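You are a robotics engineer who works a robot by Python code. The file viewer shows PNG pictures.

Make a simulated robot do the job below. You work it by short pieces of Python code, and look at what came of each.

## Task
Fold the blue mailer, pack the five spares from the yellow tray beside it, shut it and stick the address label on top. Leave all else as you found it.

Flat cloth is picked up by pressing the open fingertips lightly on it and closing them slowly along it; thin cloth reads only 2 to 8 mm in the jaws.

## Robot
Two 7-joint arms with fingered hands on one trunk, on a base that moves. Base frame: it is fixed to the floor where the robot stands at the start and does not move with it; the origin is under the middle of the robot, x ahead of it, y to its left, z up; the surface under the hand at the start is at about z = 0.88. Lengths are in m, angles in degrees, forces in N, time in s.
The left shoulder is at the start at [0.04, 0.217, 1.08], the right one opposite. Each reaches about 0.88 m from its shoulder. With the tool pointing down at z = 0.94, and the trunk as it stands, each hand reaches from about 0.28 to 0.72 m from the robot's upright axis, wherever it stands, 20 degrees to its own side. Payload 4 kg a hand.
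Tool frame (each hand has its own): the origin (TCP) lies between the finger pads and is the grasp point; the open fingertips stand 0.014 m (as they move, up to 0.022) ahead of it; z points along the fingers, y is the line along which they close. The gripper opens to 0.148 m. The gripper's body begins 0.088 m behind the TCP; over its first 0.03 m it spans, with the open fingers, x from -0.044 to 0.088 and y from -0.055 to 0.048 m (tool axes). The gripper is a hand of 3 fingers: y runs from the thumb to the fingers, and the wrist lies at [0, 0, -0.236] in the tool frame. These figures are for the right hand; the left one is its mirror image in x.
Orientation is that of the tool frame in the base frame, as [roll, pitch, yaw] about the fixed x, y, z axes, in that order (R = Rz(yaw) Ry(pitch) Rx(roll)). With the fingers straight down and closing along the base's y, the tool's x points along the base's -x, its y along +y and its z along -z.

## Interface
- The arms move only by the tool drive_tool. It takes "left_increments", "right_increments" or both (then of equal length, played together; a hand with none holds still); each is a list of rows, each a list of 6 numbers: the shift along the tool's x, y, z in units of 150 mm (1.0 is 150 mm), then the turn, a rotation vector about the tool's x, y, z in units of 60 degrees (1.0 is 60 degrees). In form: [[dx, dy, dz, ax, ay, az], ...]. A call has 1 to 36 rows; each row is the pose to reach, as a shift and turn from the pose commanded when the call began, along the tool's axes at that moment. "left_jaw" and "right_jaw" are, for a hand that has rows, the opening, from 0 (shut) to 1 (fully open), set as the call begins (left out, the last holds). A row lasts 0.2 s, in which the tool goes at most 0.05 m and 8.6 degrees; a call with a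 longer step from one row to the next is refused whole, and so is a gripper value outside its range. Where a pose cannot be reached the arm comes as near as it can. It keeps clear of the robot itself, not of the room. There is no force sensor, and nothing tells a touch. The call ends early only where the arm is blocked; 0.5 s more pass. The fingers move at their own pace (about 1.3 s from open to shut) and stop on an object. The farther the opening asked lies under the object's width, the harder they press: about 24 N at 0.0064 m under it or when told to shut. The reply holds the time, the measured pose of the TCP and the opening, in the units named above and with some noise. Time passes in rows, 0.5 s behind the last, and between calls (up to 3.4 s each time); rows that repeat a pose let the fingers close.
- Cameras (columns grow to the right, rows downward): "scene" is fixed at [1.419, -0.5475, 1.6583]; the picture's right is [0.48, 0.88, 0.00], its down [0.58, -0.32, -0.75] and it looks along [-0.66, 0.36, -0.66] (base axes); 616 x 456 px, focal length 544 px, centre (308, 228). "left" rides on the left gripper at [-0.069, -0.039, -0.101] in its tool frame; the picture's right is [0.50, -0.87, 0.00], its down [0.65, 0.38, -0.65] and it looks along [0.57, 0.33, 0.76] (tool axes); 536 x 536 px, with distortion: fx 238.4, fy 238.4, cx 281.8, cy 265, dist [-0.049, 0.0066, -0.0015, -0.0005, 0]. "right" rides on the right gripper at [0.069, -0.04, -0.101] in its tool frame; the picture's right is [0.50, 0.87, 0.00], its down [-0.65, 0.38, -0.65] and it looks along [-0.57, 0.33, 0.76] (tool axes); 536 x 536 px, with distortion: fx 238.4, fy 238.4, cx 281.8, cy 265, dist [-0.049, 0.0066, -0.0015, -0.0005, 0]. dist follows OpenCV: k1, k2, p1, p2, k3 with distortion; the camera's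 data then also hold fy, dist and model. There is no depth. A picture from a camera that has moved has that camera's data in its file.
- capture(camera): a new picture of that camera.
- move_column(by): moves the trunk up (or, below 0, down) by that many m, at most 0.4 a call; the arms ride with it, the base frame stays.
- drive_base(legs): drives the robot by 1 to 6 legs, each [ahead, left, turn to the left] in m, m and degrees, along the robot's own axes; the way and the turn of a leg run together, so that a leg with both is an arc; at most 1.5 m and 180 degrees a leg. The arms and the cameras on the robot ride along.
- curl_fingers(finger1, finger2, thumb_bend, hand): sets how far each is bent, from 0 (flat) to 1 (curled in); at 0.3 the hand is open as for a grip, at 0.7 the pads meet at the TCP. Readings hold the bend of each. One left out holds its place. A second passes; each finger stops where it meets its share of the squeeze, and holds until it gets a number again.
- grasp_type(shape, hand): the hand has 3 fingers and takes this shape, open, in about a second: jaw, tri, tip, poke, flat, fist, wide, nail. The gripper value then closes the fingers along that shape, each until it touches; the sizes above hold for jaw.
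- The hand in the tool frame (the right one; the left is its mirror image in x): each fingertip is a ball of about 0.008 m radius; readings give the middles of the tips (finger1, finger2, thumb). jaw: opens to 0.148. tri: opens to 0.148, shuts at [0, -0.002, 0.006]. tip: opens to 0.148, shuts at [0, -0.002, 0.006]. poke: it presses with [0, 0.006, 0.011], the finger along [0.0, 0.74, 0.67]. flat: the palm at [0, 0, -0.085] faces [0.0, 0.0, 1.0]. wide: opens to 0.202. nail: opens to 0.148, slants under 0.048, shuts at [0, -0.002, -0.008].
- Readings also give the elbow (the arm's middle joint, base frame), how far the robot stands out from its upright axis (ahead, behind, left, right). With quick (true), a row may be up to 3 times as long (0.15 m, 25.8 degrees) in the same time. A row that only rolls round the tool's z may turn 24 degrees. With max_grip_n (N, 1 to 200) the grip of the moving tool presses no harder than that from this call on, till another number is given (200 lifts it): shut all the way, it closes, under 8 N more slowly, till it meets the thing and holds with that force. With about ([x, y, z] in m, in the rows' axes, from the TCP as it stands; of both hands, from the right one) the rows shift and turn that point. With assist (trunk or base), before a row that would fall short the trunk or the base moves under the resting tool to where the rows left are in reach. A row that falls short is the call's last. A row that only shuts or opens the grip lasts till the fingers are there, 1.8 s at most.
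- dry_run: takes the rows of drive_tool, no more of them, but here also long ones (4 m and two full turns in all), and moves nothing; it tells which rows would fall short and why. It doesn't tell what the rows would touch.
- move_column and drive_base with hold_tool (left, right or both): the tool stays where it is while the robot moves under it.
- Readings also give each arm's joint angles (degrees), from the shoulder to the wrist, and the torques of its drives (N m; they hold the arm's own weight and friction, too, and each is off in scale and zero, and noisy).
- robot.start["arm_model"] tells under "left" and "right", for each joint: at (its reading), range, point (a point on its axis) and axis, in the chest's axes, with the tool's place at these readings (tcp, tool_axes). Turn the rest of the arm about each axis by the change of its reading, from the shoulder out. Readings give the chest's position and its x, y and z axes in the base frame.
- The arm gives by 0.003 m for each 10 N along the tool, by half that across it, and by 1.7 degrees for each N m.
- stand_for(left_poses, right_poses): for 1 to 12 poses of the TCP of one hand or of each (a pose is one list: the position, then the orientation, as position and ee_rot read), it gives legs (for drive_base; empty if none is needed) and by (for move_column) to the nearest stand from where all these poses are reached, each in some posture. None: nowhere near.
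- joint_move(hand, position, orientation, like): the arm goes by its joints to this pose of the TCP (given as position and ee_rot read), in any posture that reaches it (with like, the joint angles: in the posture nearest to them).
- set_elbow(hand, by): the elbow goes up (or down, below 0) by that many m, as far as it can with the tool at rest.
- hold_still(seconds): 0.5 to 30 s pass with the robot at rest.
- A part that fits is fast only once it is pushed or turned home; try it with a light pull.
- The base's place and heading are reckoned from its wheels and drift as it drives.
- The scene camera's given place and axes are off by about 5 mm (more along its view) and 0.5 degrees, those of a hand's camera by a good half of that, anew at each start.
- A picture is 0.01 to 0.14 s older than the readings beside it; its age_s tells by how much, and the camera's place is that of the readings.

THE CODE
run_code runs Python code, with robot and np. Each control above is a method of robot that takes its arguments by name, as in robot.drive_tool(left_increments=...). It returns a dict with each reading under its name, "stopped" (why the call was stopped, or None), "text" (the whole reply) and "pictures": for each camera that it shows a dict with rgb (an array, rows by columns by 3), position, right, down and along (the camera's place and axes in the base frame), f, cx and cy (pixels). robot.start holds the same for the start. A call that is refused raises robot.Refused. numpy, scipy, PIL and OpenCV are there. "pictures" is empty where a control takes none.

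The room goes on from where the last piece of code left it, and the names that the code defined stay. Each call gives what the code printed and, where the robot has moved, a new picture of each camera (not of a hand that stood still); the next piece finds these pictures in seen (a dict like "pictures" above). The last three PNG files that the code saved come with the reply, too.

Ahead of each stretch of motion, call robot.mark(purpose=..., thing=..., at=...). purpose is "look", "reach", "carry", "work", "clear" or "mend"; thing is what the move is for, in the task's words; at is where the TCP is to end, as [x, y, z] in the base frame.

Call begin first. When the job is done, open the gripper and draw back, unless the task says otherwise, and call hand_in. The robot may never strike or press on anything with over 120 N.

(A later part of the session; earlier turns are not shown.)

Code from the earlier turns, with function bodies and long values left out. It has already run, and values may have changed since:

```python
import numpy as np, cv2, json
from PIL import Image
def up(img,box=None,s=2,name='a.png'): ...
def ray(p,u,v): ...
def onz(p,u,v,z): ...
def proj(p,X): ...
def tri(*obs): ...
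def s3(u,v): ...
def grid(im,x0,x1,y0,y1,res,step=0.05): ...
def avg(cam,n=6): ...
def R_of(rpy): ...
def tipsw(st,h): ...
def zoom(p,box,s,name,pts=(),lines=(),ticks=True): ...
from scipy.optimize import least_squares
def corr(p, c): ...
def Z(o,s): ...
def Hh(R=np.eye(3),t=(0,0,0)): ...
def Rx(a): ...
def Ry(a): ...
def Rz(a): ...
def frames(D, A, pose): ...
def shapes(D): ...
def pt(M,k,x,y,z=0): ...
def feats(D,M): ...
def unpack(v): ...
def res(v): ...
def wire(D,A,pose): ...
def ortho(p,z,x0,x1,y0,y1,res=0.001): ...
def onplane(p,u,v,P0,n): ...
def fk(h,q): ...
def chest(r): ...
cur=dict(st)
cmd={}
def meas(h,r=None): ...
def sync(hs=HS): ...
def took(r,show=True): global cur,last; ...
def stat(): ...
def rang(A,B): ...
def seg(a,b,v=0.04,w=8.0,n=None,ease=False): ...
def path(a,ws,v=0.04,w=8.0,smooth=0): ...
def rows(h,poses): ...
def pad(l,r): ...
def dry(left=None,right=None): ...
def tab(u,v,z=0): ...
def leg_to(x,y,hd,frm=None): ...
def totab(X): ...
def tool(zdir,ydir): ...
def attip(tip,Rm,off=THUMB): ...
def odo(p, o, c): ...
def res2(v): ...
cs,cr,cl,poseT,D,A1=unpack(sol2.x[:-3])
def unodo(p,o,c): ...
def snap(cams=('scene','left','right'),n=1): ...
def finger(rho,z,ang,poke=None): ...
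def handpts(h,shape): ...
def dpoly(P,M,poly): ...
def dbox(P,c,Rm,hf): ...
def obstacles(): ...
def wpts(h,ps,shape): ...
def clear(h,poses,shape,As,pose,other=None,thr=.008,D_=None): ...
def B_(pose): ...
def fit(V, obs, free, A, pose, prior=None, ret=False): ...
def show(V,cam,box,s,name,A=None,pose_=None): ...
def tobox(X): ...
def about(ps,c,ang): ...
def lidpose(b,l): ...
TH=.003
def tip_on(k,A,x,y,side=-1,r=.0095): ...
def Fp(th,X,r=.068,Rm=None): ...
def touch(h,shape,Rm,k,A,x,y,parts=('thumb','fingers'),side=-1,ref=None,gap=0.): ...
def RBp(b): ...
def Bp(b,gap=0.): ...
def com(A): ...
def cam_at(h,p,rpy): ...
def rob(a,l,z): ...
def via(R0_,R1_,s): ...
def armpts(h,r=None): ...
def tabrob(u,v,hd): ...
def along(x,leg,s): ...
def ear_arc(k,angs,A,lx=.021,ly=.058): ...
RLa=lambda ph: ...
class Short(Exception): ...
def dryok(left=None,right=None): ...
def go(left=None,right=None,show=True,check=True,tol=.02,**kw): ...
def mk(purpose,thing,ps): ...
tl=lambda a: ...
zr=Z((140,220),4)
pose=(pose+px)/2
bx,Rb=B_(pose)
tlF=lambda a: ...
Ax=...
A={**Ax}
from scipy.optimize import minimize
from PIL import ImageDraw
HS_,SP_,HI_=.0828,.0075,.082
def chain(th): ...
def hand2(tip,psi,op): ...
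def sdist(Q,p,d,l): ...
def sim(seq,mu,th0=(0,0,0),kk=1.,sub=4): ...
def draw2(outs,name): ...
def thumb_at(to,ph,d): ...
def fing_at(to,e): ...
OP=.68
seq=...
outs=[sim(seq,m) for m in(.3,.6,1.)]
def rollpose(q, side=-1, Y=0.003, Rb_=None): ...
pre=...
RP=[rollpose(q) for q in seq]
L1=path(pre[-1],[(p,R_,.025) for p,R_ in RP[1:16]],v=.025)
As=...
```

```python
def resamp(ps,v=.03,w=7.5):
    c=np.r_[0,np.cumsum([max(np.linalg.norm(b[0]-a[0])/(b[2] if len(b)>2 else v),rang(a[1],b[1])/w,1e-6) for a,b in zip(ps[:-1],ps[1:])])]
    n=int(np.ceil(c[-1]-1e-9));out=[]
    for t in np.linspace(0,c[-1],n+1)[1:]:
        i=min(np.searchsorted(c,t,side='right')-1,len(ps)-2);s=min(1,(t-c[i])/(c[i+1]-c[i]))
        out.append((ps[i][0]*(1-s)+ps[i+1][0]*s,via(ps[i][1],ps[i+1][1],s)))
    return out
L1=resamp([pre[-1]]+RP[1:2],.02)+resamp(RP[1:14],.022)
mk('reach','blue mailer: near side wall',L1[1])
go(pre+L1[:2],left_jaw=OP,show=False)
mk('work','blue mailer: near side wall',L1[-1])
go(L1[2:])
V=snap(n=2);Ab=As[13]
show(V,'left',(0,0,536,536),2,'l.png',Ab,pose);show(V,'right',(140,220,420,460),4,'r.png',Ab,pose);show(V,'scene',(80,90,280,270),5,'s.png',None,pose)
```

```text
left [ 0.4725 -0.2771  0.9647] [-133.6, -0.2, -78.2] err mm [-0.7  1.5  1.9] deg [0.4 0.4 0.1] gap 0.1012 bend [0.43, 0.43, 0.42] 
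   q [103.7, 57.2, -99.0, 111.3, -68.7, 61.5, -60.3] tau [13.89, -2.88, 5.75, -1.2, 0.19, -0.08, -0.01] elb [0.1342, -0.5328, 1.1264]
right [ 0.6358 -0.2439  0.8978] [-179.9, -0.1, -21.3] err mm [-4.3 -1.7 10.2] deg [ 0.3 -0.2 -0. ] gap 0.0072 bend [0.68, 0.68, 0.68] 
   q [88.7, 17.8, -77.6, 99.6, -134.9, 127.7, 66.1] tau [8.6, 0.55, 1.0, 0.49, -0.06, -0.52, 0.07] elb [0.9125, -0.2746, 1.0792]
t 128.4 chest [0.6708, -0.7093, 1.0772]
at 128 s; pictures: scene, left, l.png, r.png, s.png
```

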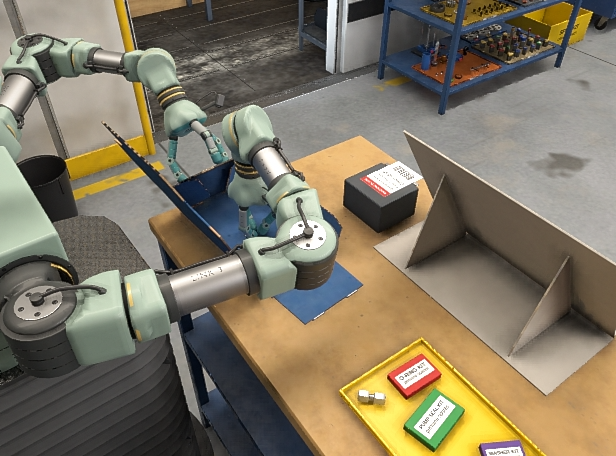

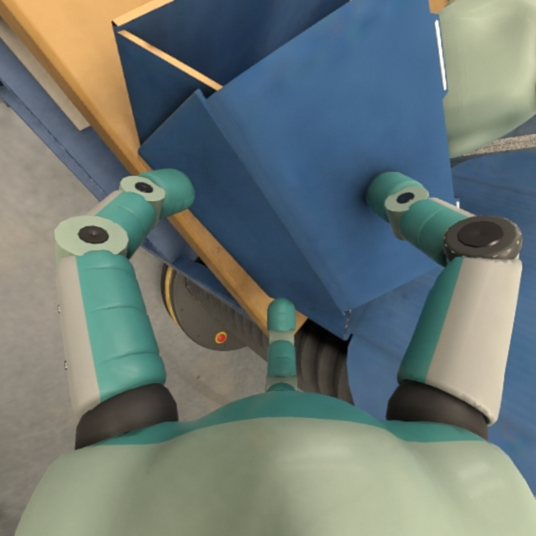

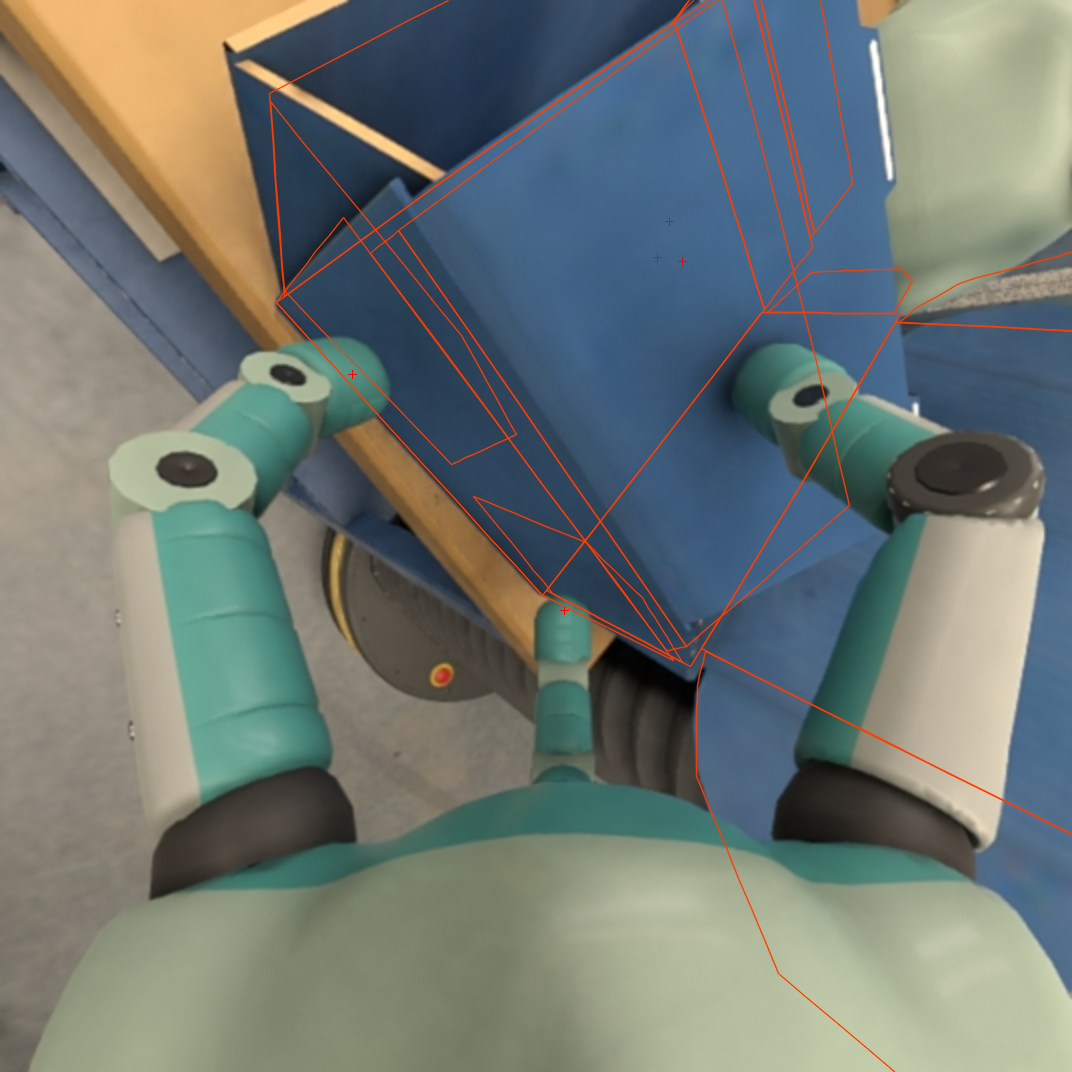

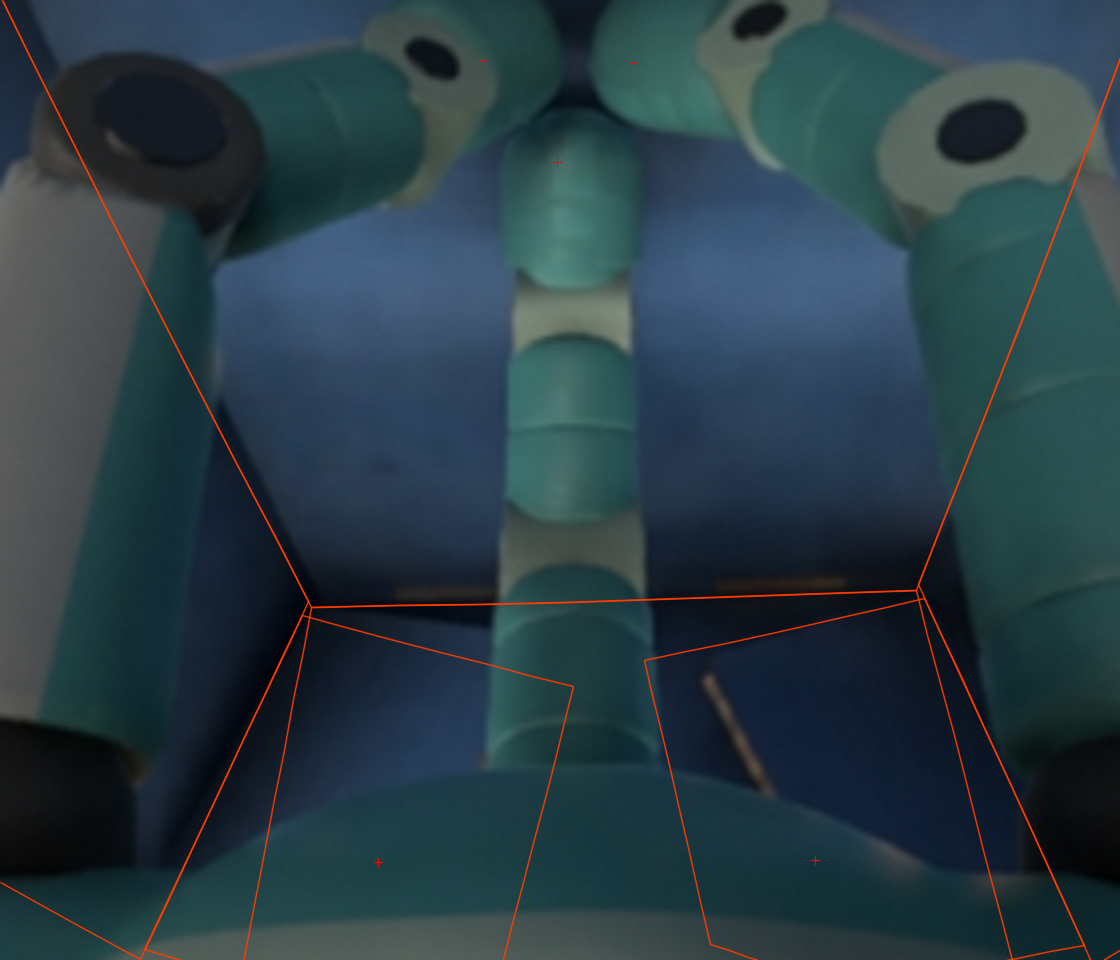

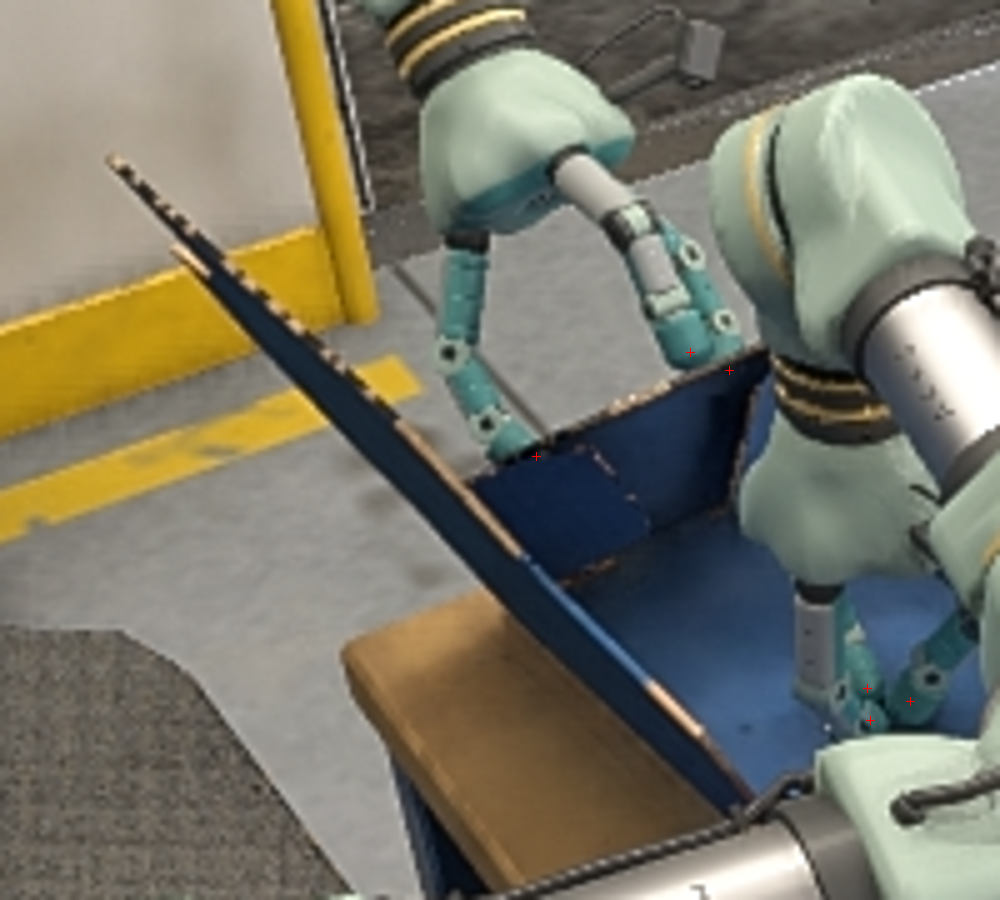

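```python
V=snap(n=4)
zl=show(V,'left',(90,0,330,200),5,'l.png',None,pose)
zl2=show(V,'left',(260,0,536,360),3,'l2.png',None,pose)
zs=show(V,'scene',(160,140,260,220),10,'s.png',None,pose)
print(cur['left_fingertips'],[tobox(p).round(4) for p in tipsw(cur,'left')])
```

```text
[[-0.0516, 0.0293, 0.0063], [0.0496, 0.0286, 0.0064], [0.0003, -0.0566, 0.0045]] [array([-0.136 ,  0.0563,  0.0564]), array([-0.1362, -0.0449,  0.0571]), array([-0.0784,  0.0042,  0.12  ])]
at 128 s; pictures: l.png, l2.png, s.png
```

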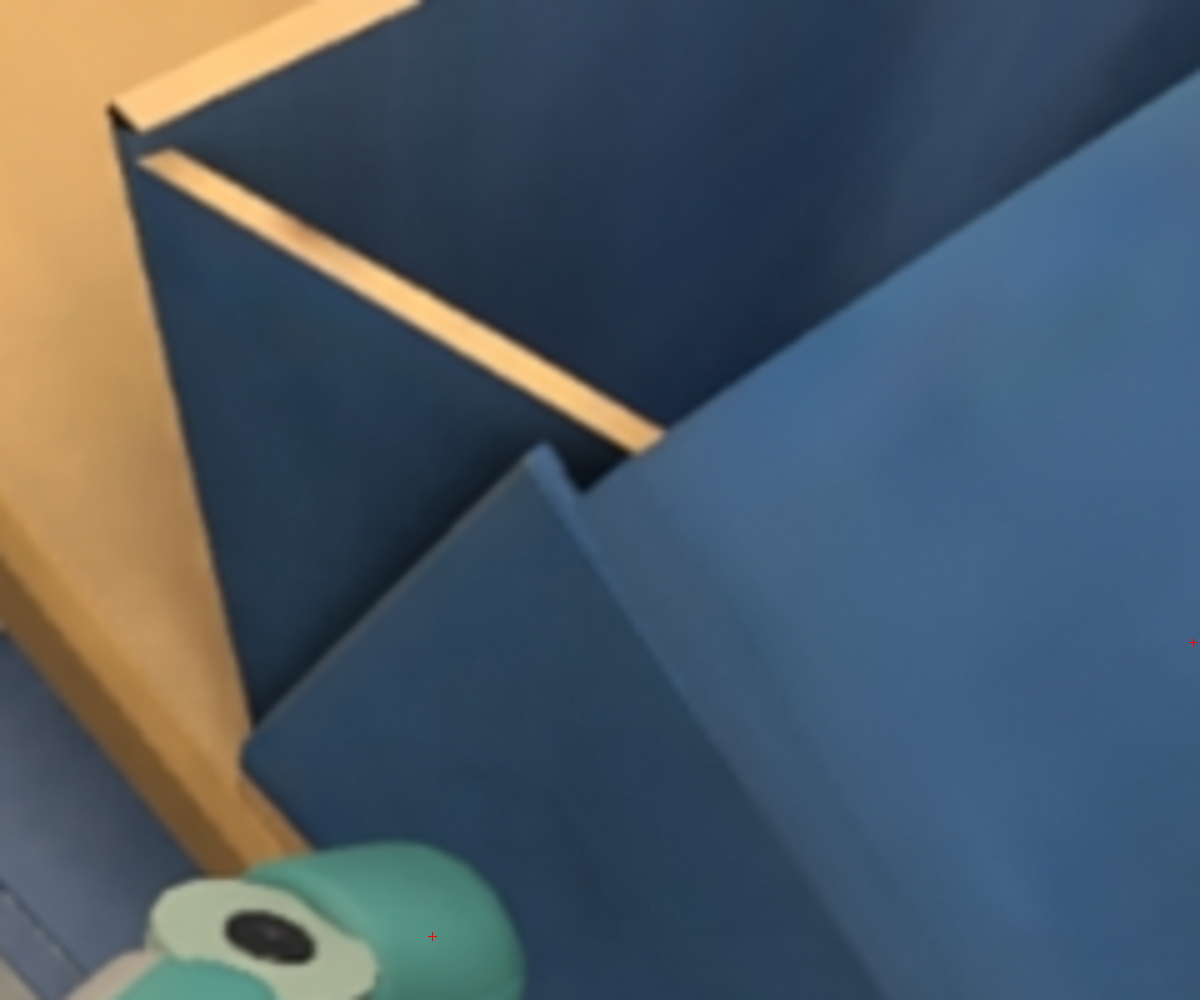

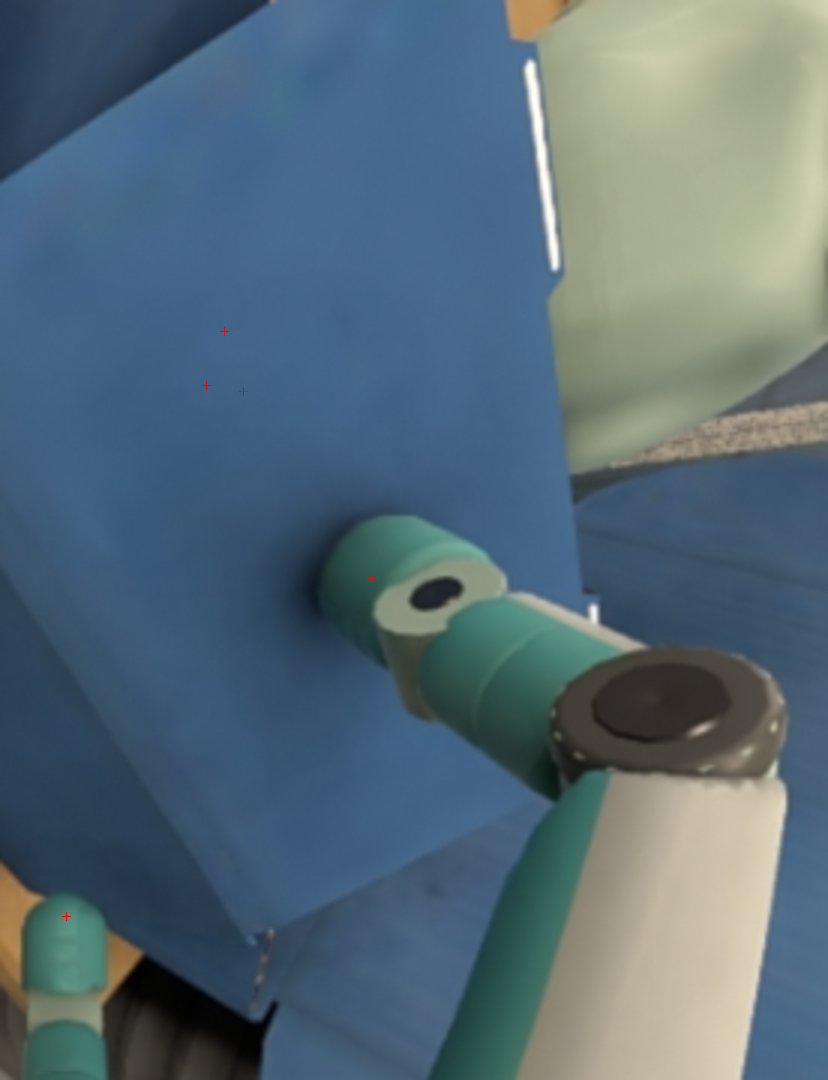

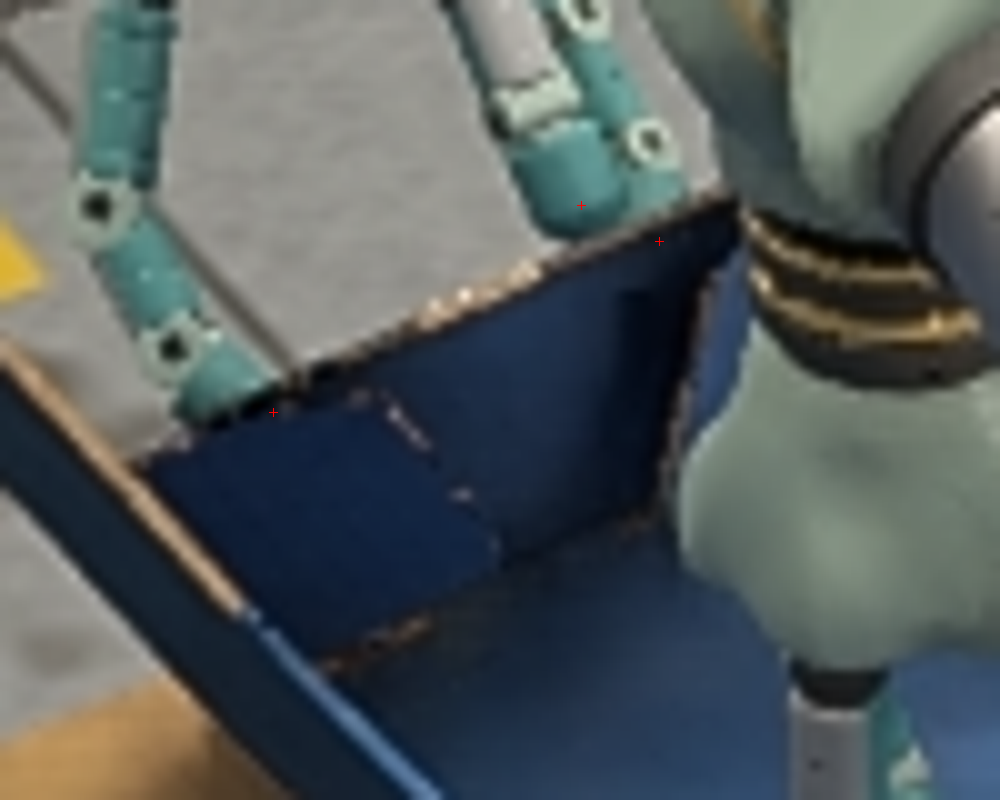

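```python
def feats(D,M):
    S=shapes(D);f={}
    for k in S:
        for i,(x,y) in enumerate(S[k]): f[k+str(i)]=pt(M,k,x,y);f[k+str(i)+'o']=pt(M,k,x,y,-TH);f[k+str(i)+'m']=pt(M,k,x,y,-TH/2)
    for n,sx,sy in(('slNR',-1,-1),('slNL',-1,1),('slFR',1,-1),('slFL',1,1)): f[n]=pt(M,'base',sx*D['sx'],sy*D['sy'])
    for s in 'NF':
        f['tab'+s+'p']=pt(M,'i'+s,D['sy'],D['hi']+.0015,-TH);f['tab'+s+'m']=pt(M,'i'+s,-D['sy'],D['hi']+.0015,-TH)
    return f
obs={'left':{'F3':zl(142,132),'F3o':zl(110,103),'FN4':zl(173,151),'FN4o':zl(137,161),'oN2o':zl(526,456),'oN1o':zl(241,748),'oN3o':zl2(252,943),'tabNp':zl2(543,165)},
 'scene':{'BN1m':zs(497,555),'BN2m':zs(372,392),'FN1m':zs(660,512),'FN2m':zs(708,285)},'right':{'BN1m':zr(707,678),'slNR':zr(781,583)}}
Ax,px=fit(V,obs,['F','FN','B','BN','oN','sN','iN','x','y','yaw'],{**As[13],'FN':115,'BN':105,'B':70},pose)
show(V,'left',(0,0,536,536),2,'l.png',Ax,px);show(V,'scene',(160,140,260,220),10,'s.png',Ax,px)
M=frames(D,Ax,px)
for k in('FN2','FN3','FN4','BN2','BN3','BN4','oN2','iN1','iN2'): print(k,tobox(feats(D,M)[k]).round(4))
```

```text
fit {'F': (70.1, 0.6), 'FN': (116.4, 1.3), 'B': (64.3, 1.2), 'BN': (113.1, 1.7), 'oN': (98.7, 1.0), 'sN': (25.8, 37.9), 'iN': (18.8, 39.8), 'x': (0.5932, 0.001), 'y': (-0.2551, 0.0012), 'yaw': (12.4, 0.5)} rms 0.78 table [0.1404 0.1602 0.8826]
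FN2 [-0.0856  0.0397  0.0819]
FN3 [-0.0967  0.0647  0.0863]
FN4 [-0.1187  0.107   0.0743]
BN2 [-0.0891 -0.0461  0.0864]
BN3 [-0.0987 -0.072   0.088 ]
BN4 [-0.1178 -0.1141  0.0712]
oN2 [-0.1094  0.0802  0.0818]
iN1 [-0.1052  0.0733  0.088 ]
iN2 [-0.0417  0.0735  0.1354]
at 128 s; pictures: l.png, s.png
```

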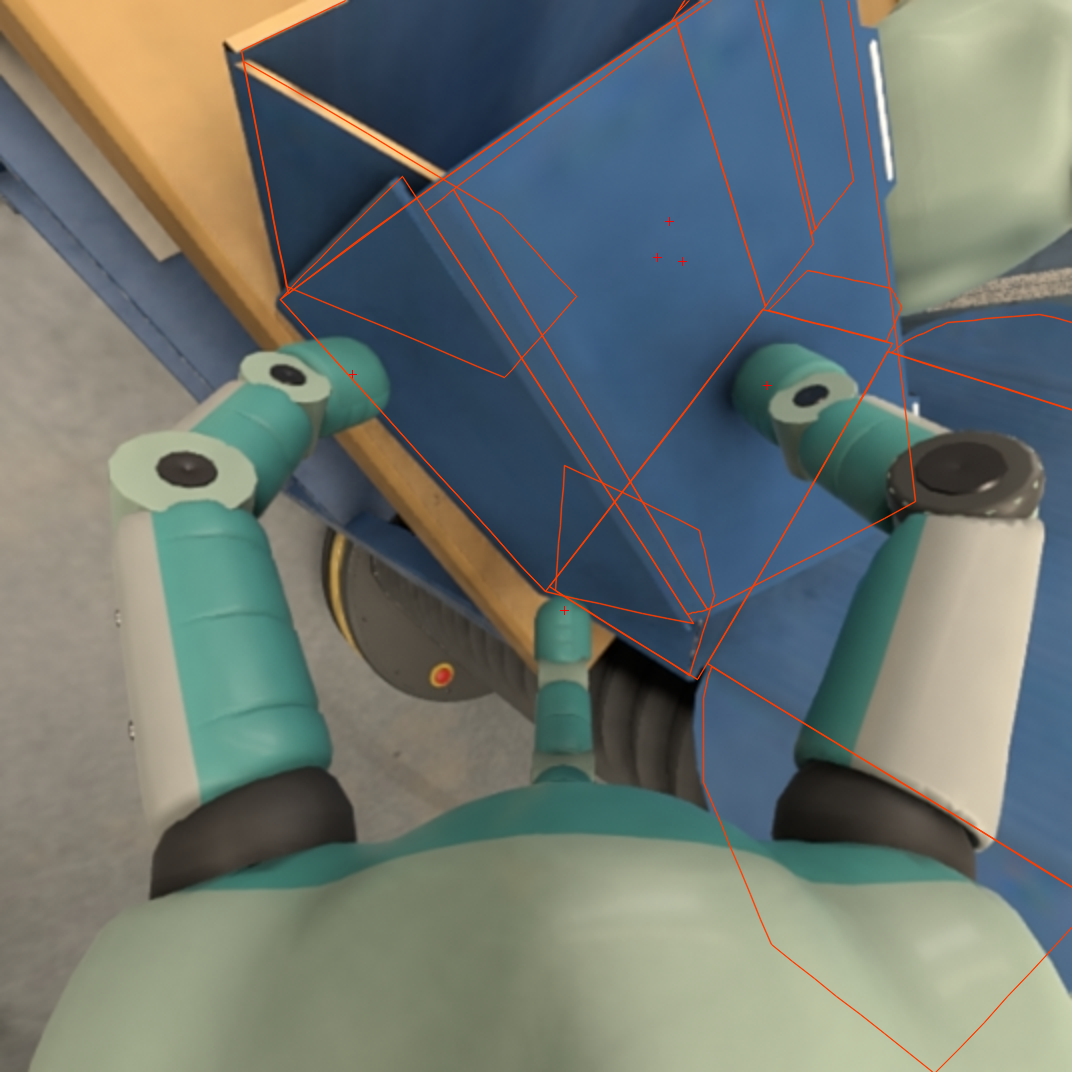

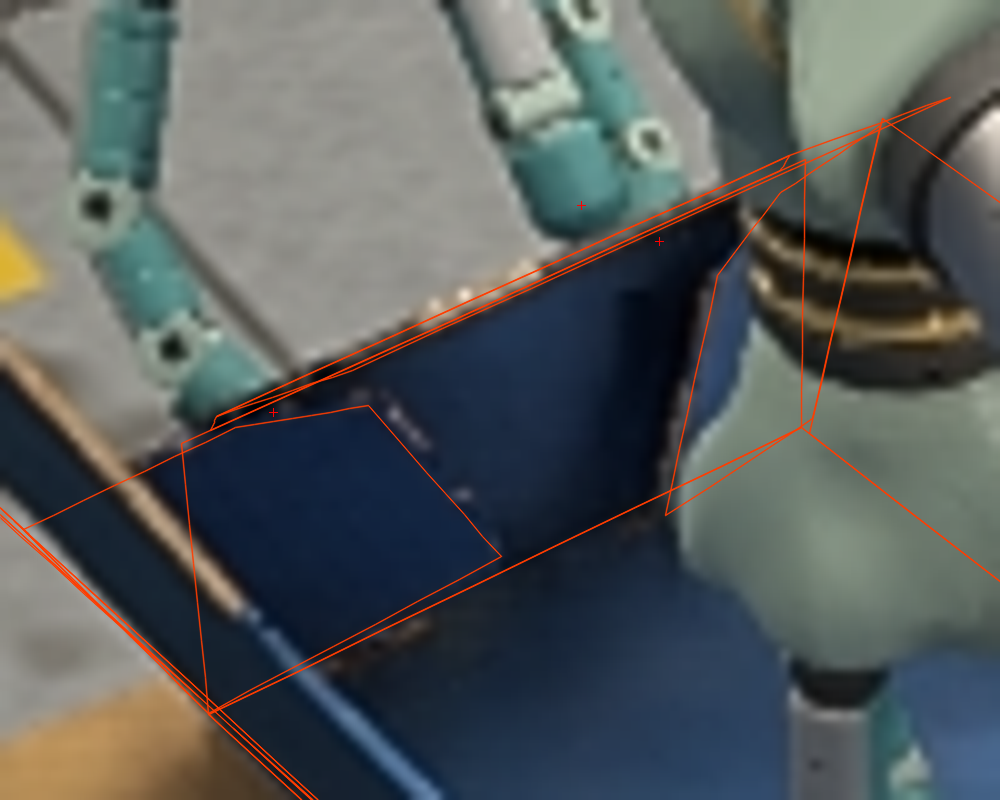

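```python
pose=(pose+px)/2; bx,Rb=B_(pose)
wp=[cmd['left']]+[rollpose(q) for q in [(.010,.135,52,OP),(-.035,.137,54,OP),(-.08,.125,52,OP),(-.112,.122,48,OP),(-.125,.15,36,OP),(-.10,.185,16,OP),(-.03,.19,4,OP),(.035,.175,0,OP),(.072,.135,0,OP)]]
L2=resamp(wp,.035,7.5)
Ar={**Ax,'oN':50,'sN':8,'iN':8,'FN':77,'BN':77,'F':73,'B':68}
print(len(L2));clear('left',L2[5:],OP,Ar,pose,other=('right',cmd['right'],.03))
mk('mend','blue mailer: near side wall eased back, walls lean out too far',L2[-1])
go(L2)
V=snap(n=3)
show(V,'left',(0,0,536,536),2,'l.png',Ar,pose);show(V,'right',(140,220,420,460),4,'r.png',Ar,pose);show(V,'scene',(80,90,280,270),5,'s.png',Ar,pose)
```

```text
15
left [ 0.4842 -0.2762  1.0238] [179.8, -0.1, -77.8] err mm [-0.2 -0.1  0.2] deg [-0.2  0.1  0.1] gap 0.1015 bend [0.43, 0.43, 0.43] 
   q [120.0, 29.1, -99.6, 99.9, -99.8, 111.3, -53.8] tau [16.1, 0.98, 6.3, -2.47, -0.24, -0.12, 0.04] elb [0.2594, -0.4391, 1.2434]
right [ 0.6355 -0.244   0.8977] [-179.9, 0.0, -21.3] err mm [-4.6 -1.8 10.1] deg [ 0.3 -0.3 -0. ] gap 0.0075 bend [0.68, 0.68, 0.68] 
   q [88.3, 17.7, -77.6, 99.8, -135.1, 127.4, 66.4] tau [7.91, 1.48, 0.65, 0.55, -0.11, -0.19, -0.04] elb [0.909, -0.2737, 1.0781]
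t 132.1 chest [0.6715, -0.7085, 1.081]
at 132 s; pictures: scene, left, l.png, r.png, s.png
```

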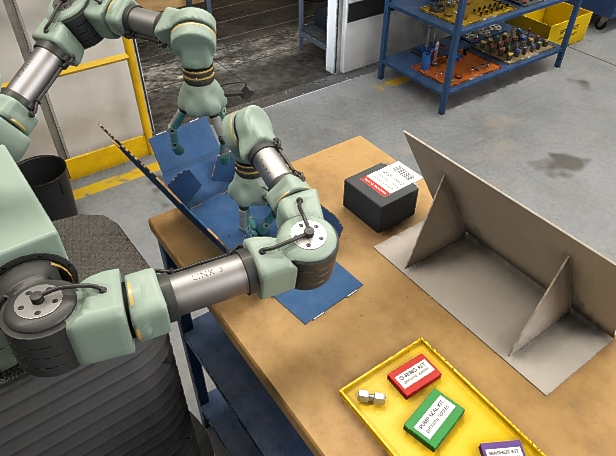

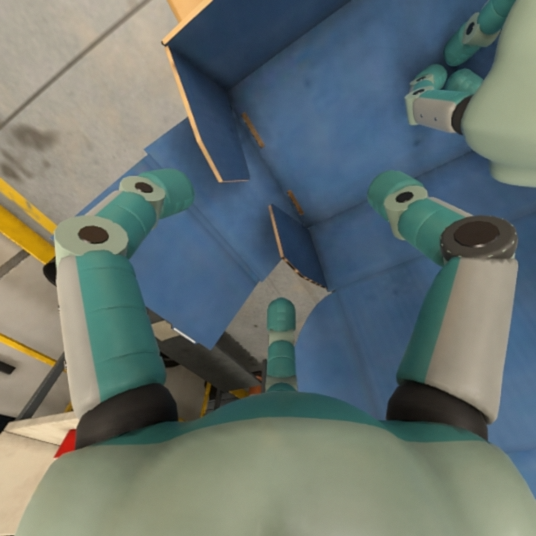

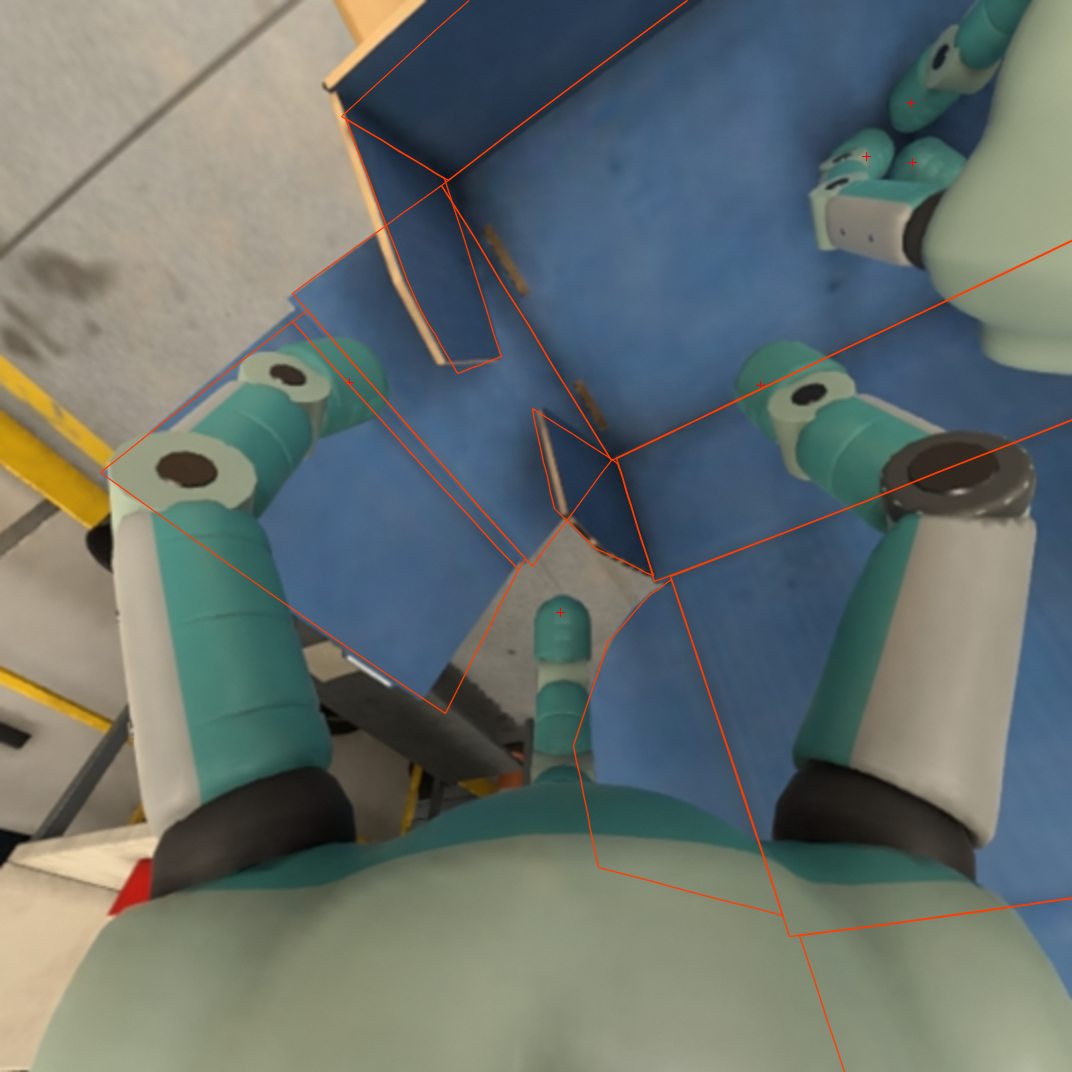

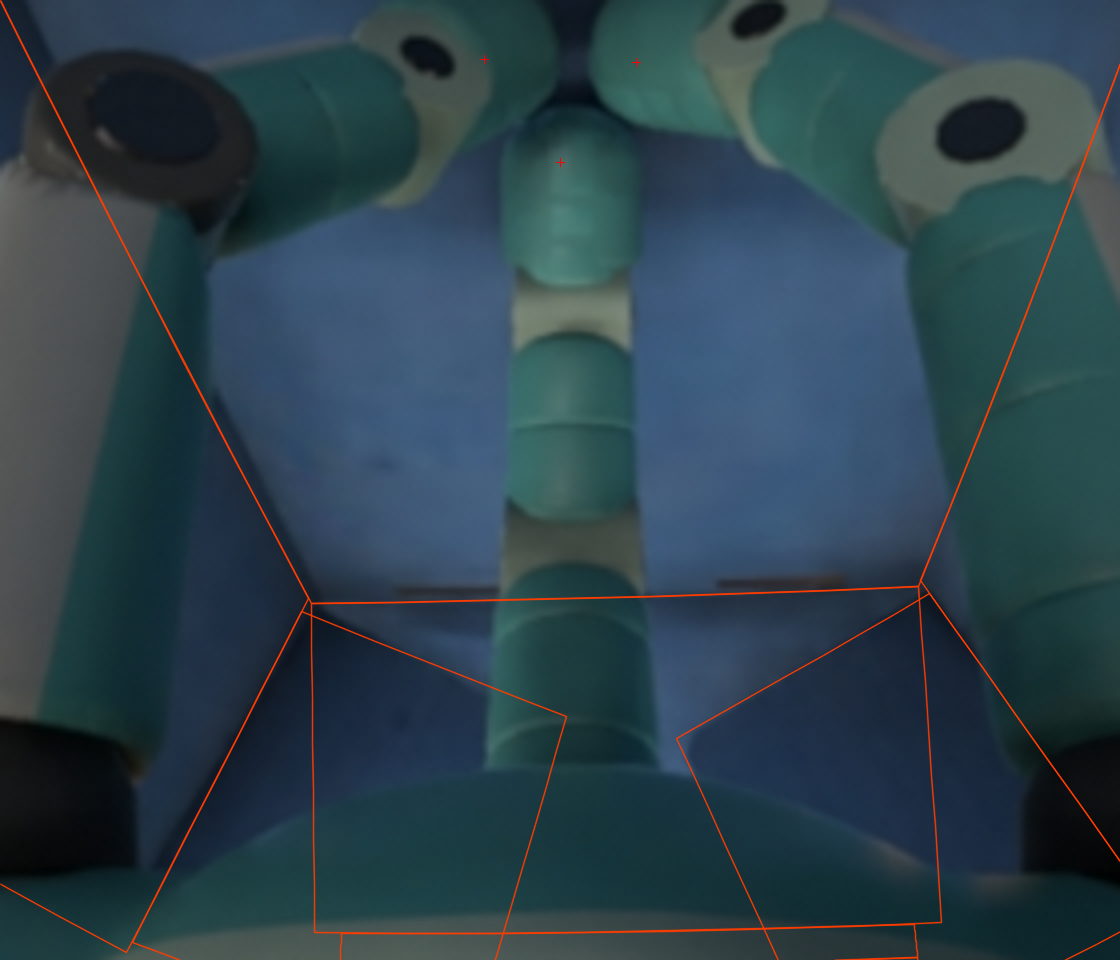

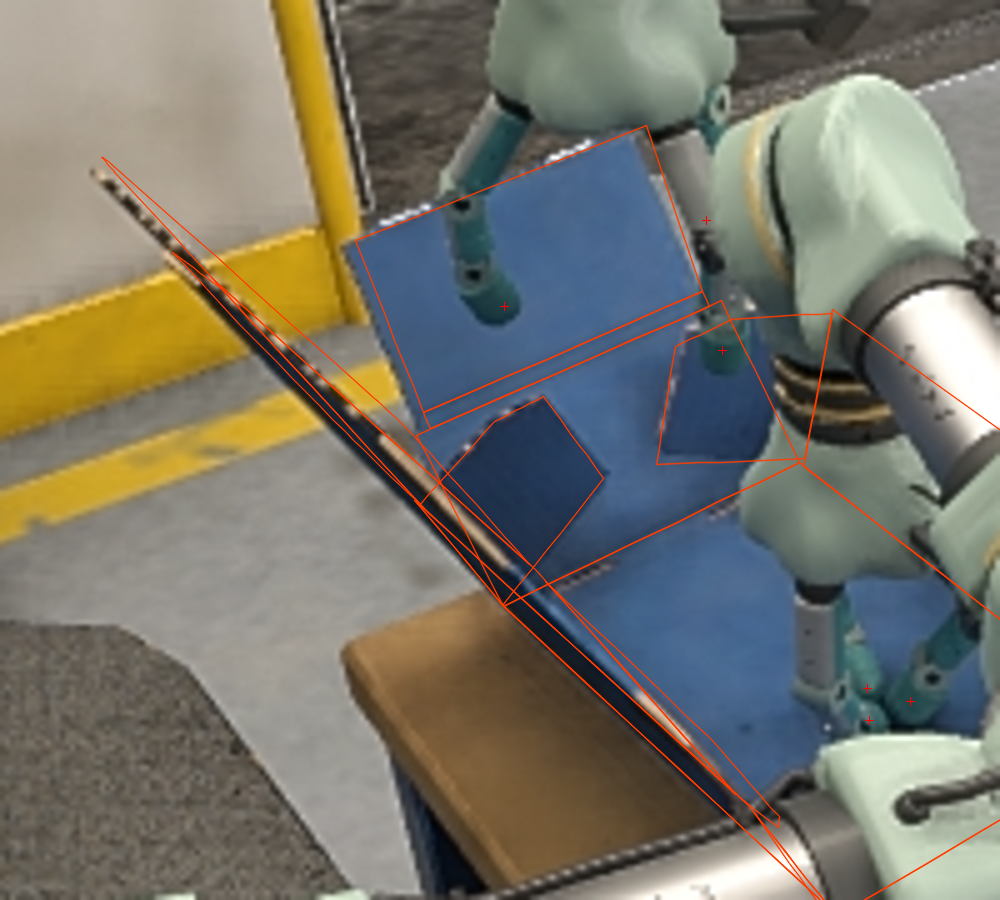

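```python
zl=show(V,'left',(130,20,350,310),4,'l.png',None,pose)
zs=show(V,'scene',(140,110,260,220),9,'s.png',None,pose)
```

```text
at 132 s; pictures: l.png, s.png
```

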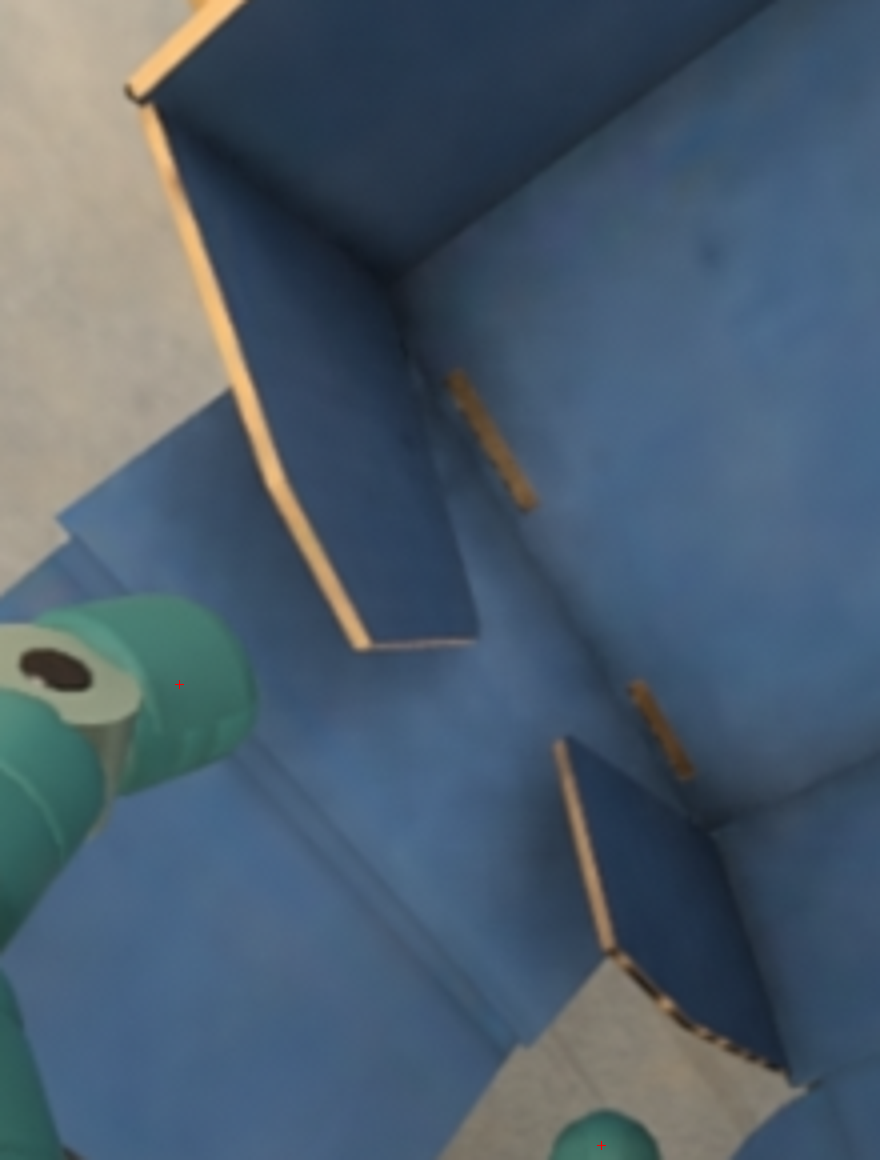

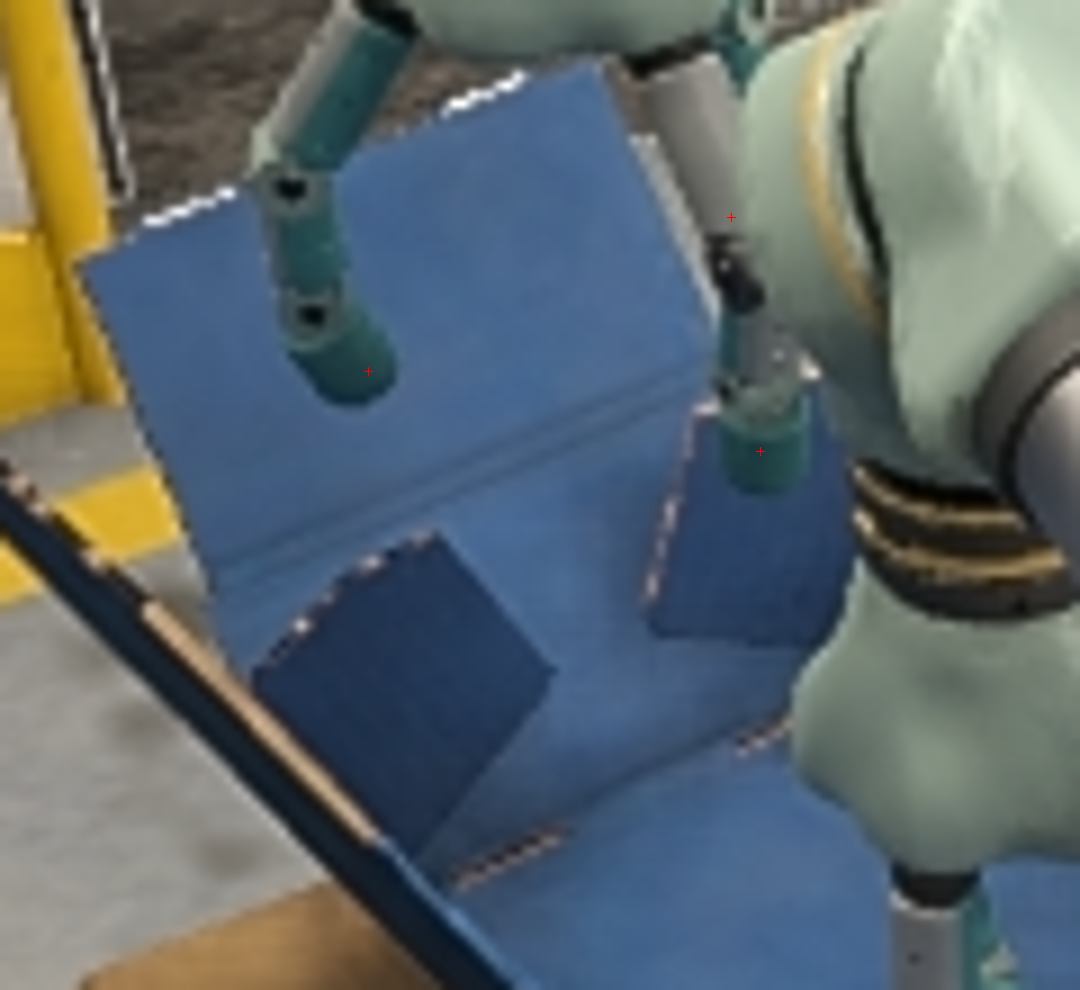

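```python
obs={'left':{'F3':zl(146,101),'F3o':zl(129,86),'FN4m':zl(149,108),'FN3m':zl(274,484),'FN2m':zl(362,648),'FN1m':zl(474,641),'BN1m':zl(561,742),'BN2m':zl(610,952),'BN3m':zl(686,1023),'BN4m':zl(786,1073),'slNL':zl(492,440),'slNR':zl(662,730),'oN2':zl(58,517),'oN3':zl(530,1046)},
 'scene':{'BN1':zs(556,673),'BN2':zs(438,538),'FN1':zs(652,633),'FN2m':zs(694,413),'iN3':zs(78,266),'iN2':zs(595,60),'slNR':zs(512,858)}}
def fit(V,obs,free,A,pose,dfree=(),ret=False):
    pk={'x':0,'y':1,'z':2,'yaw':3};free=list(free)+list(dfree)
    def un(v):
        a=dict(A);p=np.array(pose,float);d=dict(D)
        for k,x in zip(free,v):
            if k in dfree:d[k]=x
            elif k in pk:p[pk[k]]=x
            else:a[k]=x
        return a,p,d
    v0=np.array([D[k] if k in dfree else pose[pk[k]] if k in pk else A.get(k,0.) for k in free],float)
    sc=np.array([.005 if k in dfree else .05 if k in('x','y','z') else 60 for k in free])
    def f(v):
        a,p,d=un(v);F=feats(d,frames(d,a,p));r=[]
        for c,O in obs.items():
            if O:
                X=np.array([F[k] for k in O]);dist=np.linalg.norm(X-V[c]['position'],axis=1)[:,None]
                r+=list(((proj(V[c],X)-np.array(list(O.values())))/np.hypot(.6,.0012*V[c]['f']/dist)).ravel())
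        return np.r_[r,(v-v0)/sc]
    s=least_squares(f,v0,x_scale=sc,loss='soft_l1');a,p,d=un(s.x)
    sd=np.sqrt(np.diag(np.linalg.inv(s.jac.T@s.jac)))
    print('fit',{k:(round(float(x),4 if c<1 else 1),round(float(e),4 if c<1 else 1)) for k,x,e,c in zip(free,s.x,sd,sc)},'rms',np.sqrt(np.mean(s.fun**2)).round(2),'table',totab(p[:3]))
    return (a,p,d) if dfree else (a,p)
Ax,px,Dx=fit(V,obs,['F','FN','B','BN','oN','iN','x','y','yaw'],{**Ar,'sN':5},pose,dfree=['e1','e2','e3','le','hs'])
Ax0,px0=fit(V,obs,['F','FN','B','BN','oN','iN','x','y','yaw'],{**Ar,'sN':5},pose)
for d_,a_,p_ in((Dx,Ax,px),(D,Ax0,px0)):
    Ft=feats(d_,frames(d_,a_,p_));print({k:tobox(Ft[k]).round(4) for k in('FN2m','FN3m','BN2m','BN3m')})
for k in('FN2m','BN2m'):
    print(k,tobox(tri([V['left'],V['scene']],[obs['left'][k],obs['scene'].get(k,obs['scene'].get(k[:-1]))])[0]) if False else '')
```

```text
fit {'F': (68.2, 0.6), 'FN': (77.1, 0.8), 'B': (65.1, 0.9), 'BN': (80.9, 1.0), 'oN': (44.5, 1.4), 'iN': (9.7, 4.1), 'x': (0.593, 0.0005), 'y': (-0.2564, 0.0009), 'yaw': (12.1, 0.3), 'e1': (0.064, 0.0014), 'e2': (0.0779, 0.001), 'e3': (0.0487, 0.0011), 'le': (0.0744, 0.0007), 'hs': (0.0827, 0.0008)} rms 0.41 table [0.1401 0.159  0.8826]
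fit {'F': (68.4, 0.5), 'FN': (76.9, 0.8), 'B': (65.3, 0.7), 'BN': (80.7, 0.9), 'oN': (44.5, 1.5), 'iN': (9.6, 4.1), 'x': (0.593, 0.0005), 'y': (-0.2563, 0.0009), 'yaw': (12.1, 0.3)} rms 0.49 table [0.1401 0.159  0.8826]
{'FN2m': array([-0.1376,  0.0364,  0.0862]), 'FN3m': array([-0.1318,  0.0636,  0.0871]), 'BN2m': array([-0.133 , -0.0409,  0.0889]), 'BN3m': array([-0.1291, -0.0686,  0.0881])}
{'FN2m': array([-0.1376,  0.0366,  0.0852]), 'FN3m': array([-0.1319,  0.0636,  0.0881]), 'BN2m': array([-0.1332, -0.041 ,  0.0878]), 'BN3m': array([-0.1293, -0.0684,  0.0891])}
FN2m 
BN2m 
at 132 s; pictures: none, as the robot has not moved
```

```python
D.update({k:Dx[k] for k in('e1','e2','e3','le')})
_shapes_old=shapes
def shapes(D):
    S=_shapes_old(D);ear=[(D['e0'],0),(D['e0'],D['le']),(D['e1'],D['le']),(D['e2'],D['e3']),(D['e2'],0)];m=lambda L:[(-x,y) for x,y in L]
    S.update(FN=ear,BF=ear,FF=m(ear),BN=m(ear));return S
A=dict(Ax);pose=px;bx,Rb=B_(pose)
def earpress(A_,lx,ly,dz=0,side=-1):
    M=frames(D,A_,pose);kf,kb=('FN','BN') if side<0 else ('FF','BF');sg=-side
    pf=pt(M,kf,sg*lx,ly,-TH/2);pb=pt(M,kb,-sg*lx,ly,-TH/2);mid=(pf+pb)/2;v=pf-pb;v[2]=0;w=np.linalg.norm(v);v/=w
    rho=w/2/.866;inw=np.cross(v,[0,0,1])*sg;Rm=tool((0,0,-1),-inw)
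    return attip(mid+[0,0,dz],Rm,np.array([0,.5*rho,.006])),(rho-.008)/.074,(tobox(pf).round(4),tobox(pb).round(4))
ps0,op0,i0=earpress(A,.080,.0645,-.003);print(op0,i0)
psa,_,_=earpress(A,.080,.0645,.010)
L3=resamp([cmd['left'],psa],.015)+resamp([psa,ps0],.005)
clear('left',L3,op0,A,pose,other=('right',cmd['right'],.03))
mk('reach','blue mailer: top edges of the near ears',L3[-1])
go(L3,left_jaw=float(op0))
V=snap(n=2)
zl=show(V,'left',(60,20,400,380),3,'l.png',A,pose);zs=show(V,'scene',(140,110,260,220),9,'s.png',None,pose);print([tobox(p).round(4) for p in tipsw(cur,'left')])
```

```text
0.7340770862434159 (array([-0.136 ,  0.0516,  0.0975]), array([-0.1318, -0.0562,  0.0993]))
   left ('fingers', 'FN') min -2.2 mm at 4 rows 2 - 4
   left ('fingers', 'BN') min -4.0 mm at 4 rows 2 - 4
left [ 0.4913 -0.2781  0.9856] [179.7, -0.3, -75.9] err mm [-1.4  0.9  1.6] deg [-0.3  0.3  0.3] gap 0.1065 bend [0.41, 0.4, 0.42] 
   q [115.6, 29.2, -99.4, 103.7, -101.8, 107.4, -46.4] tau [14.7, -1.31, 4.85, -2.38, -0.13, -0.22, -0.05] elb [0.2568, -0.429, 1.2224]
right [ 0.636  -0.2422  0.898 ] [-179.7, 0.2, -21.2] err mm [-4.1  0.  10.4] deg [ 0.5 -0.5 -0.1] gap 0.0062 bend [0.68, 0.68, 0.69] 
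   q [88.4, 17.7, -77.7, 99.8, -135.3, 127.4, 66.5] tau [8.46, 0.75, 0.47, 0.52, 0.33, 0.21, 0.02] elb [0.909, -0.2737, 1.0781]
t 133.7 chest [0.6716, -0.7085, 1.0811]
[array([-0.1361,  0.0524,  0.0971]), array([-0.1337, -0.0535,  0.0979]), array([-0.0422,  0.0022,  0.0973])]
at 134 s; pictures: scene, left, l.png, s.png
```

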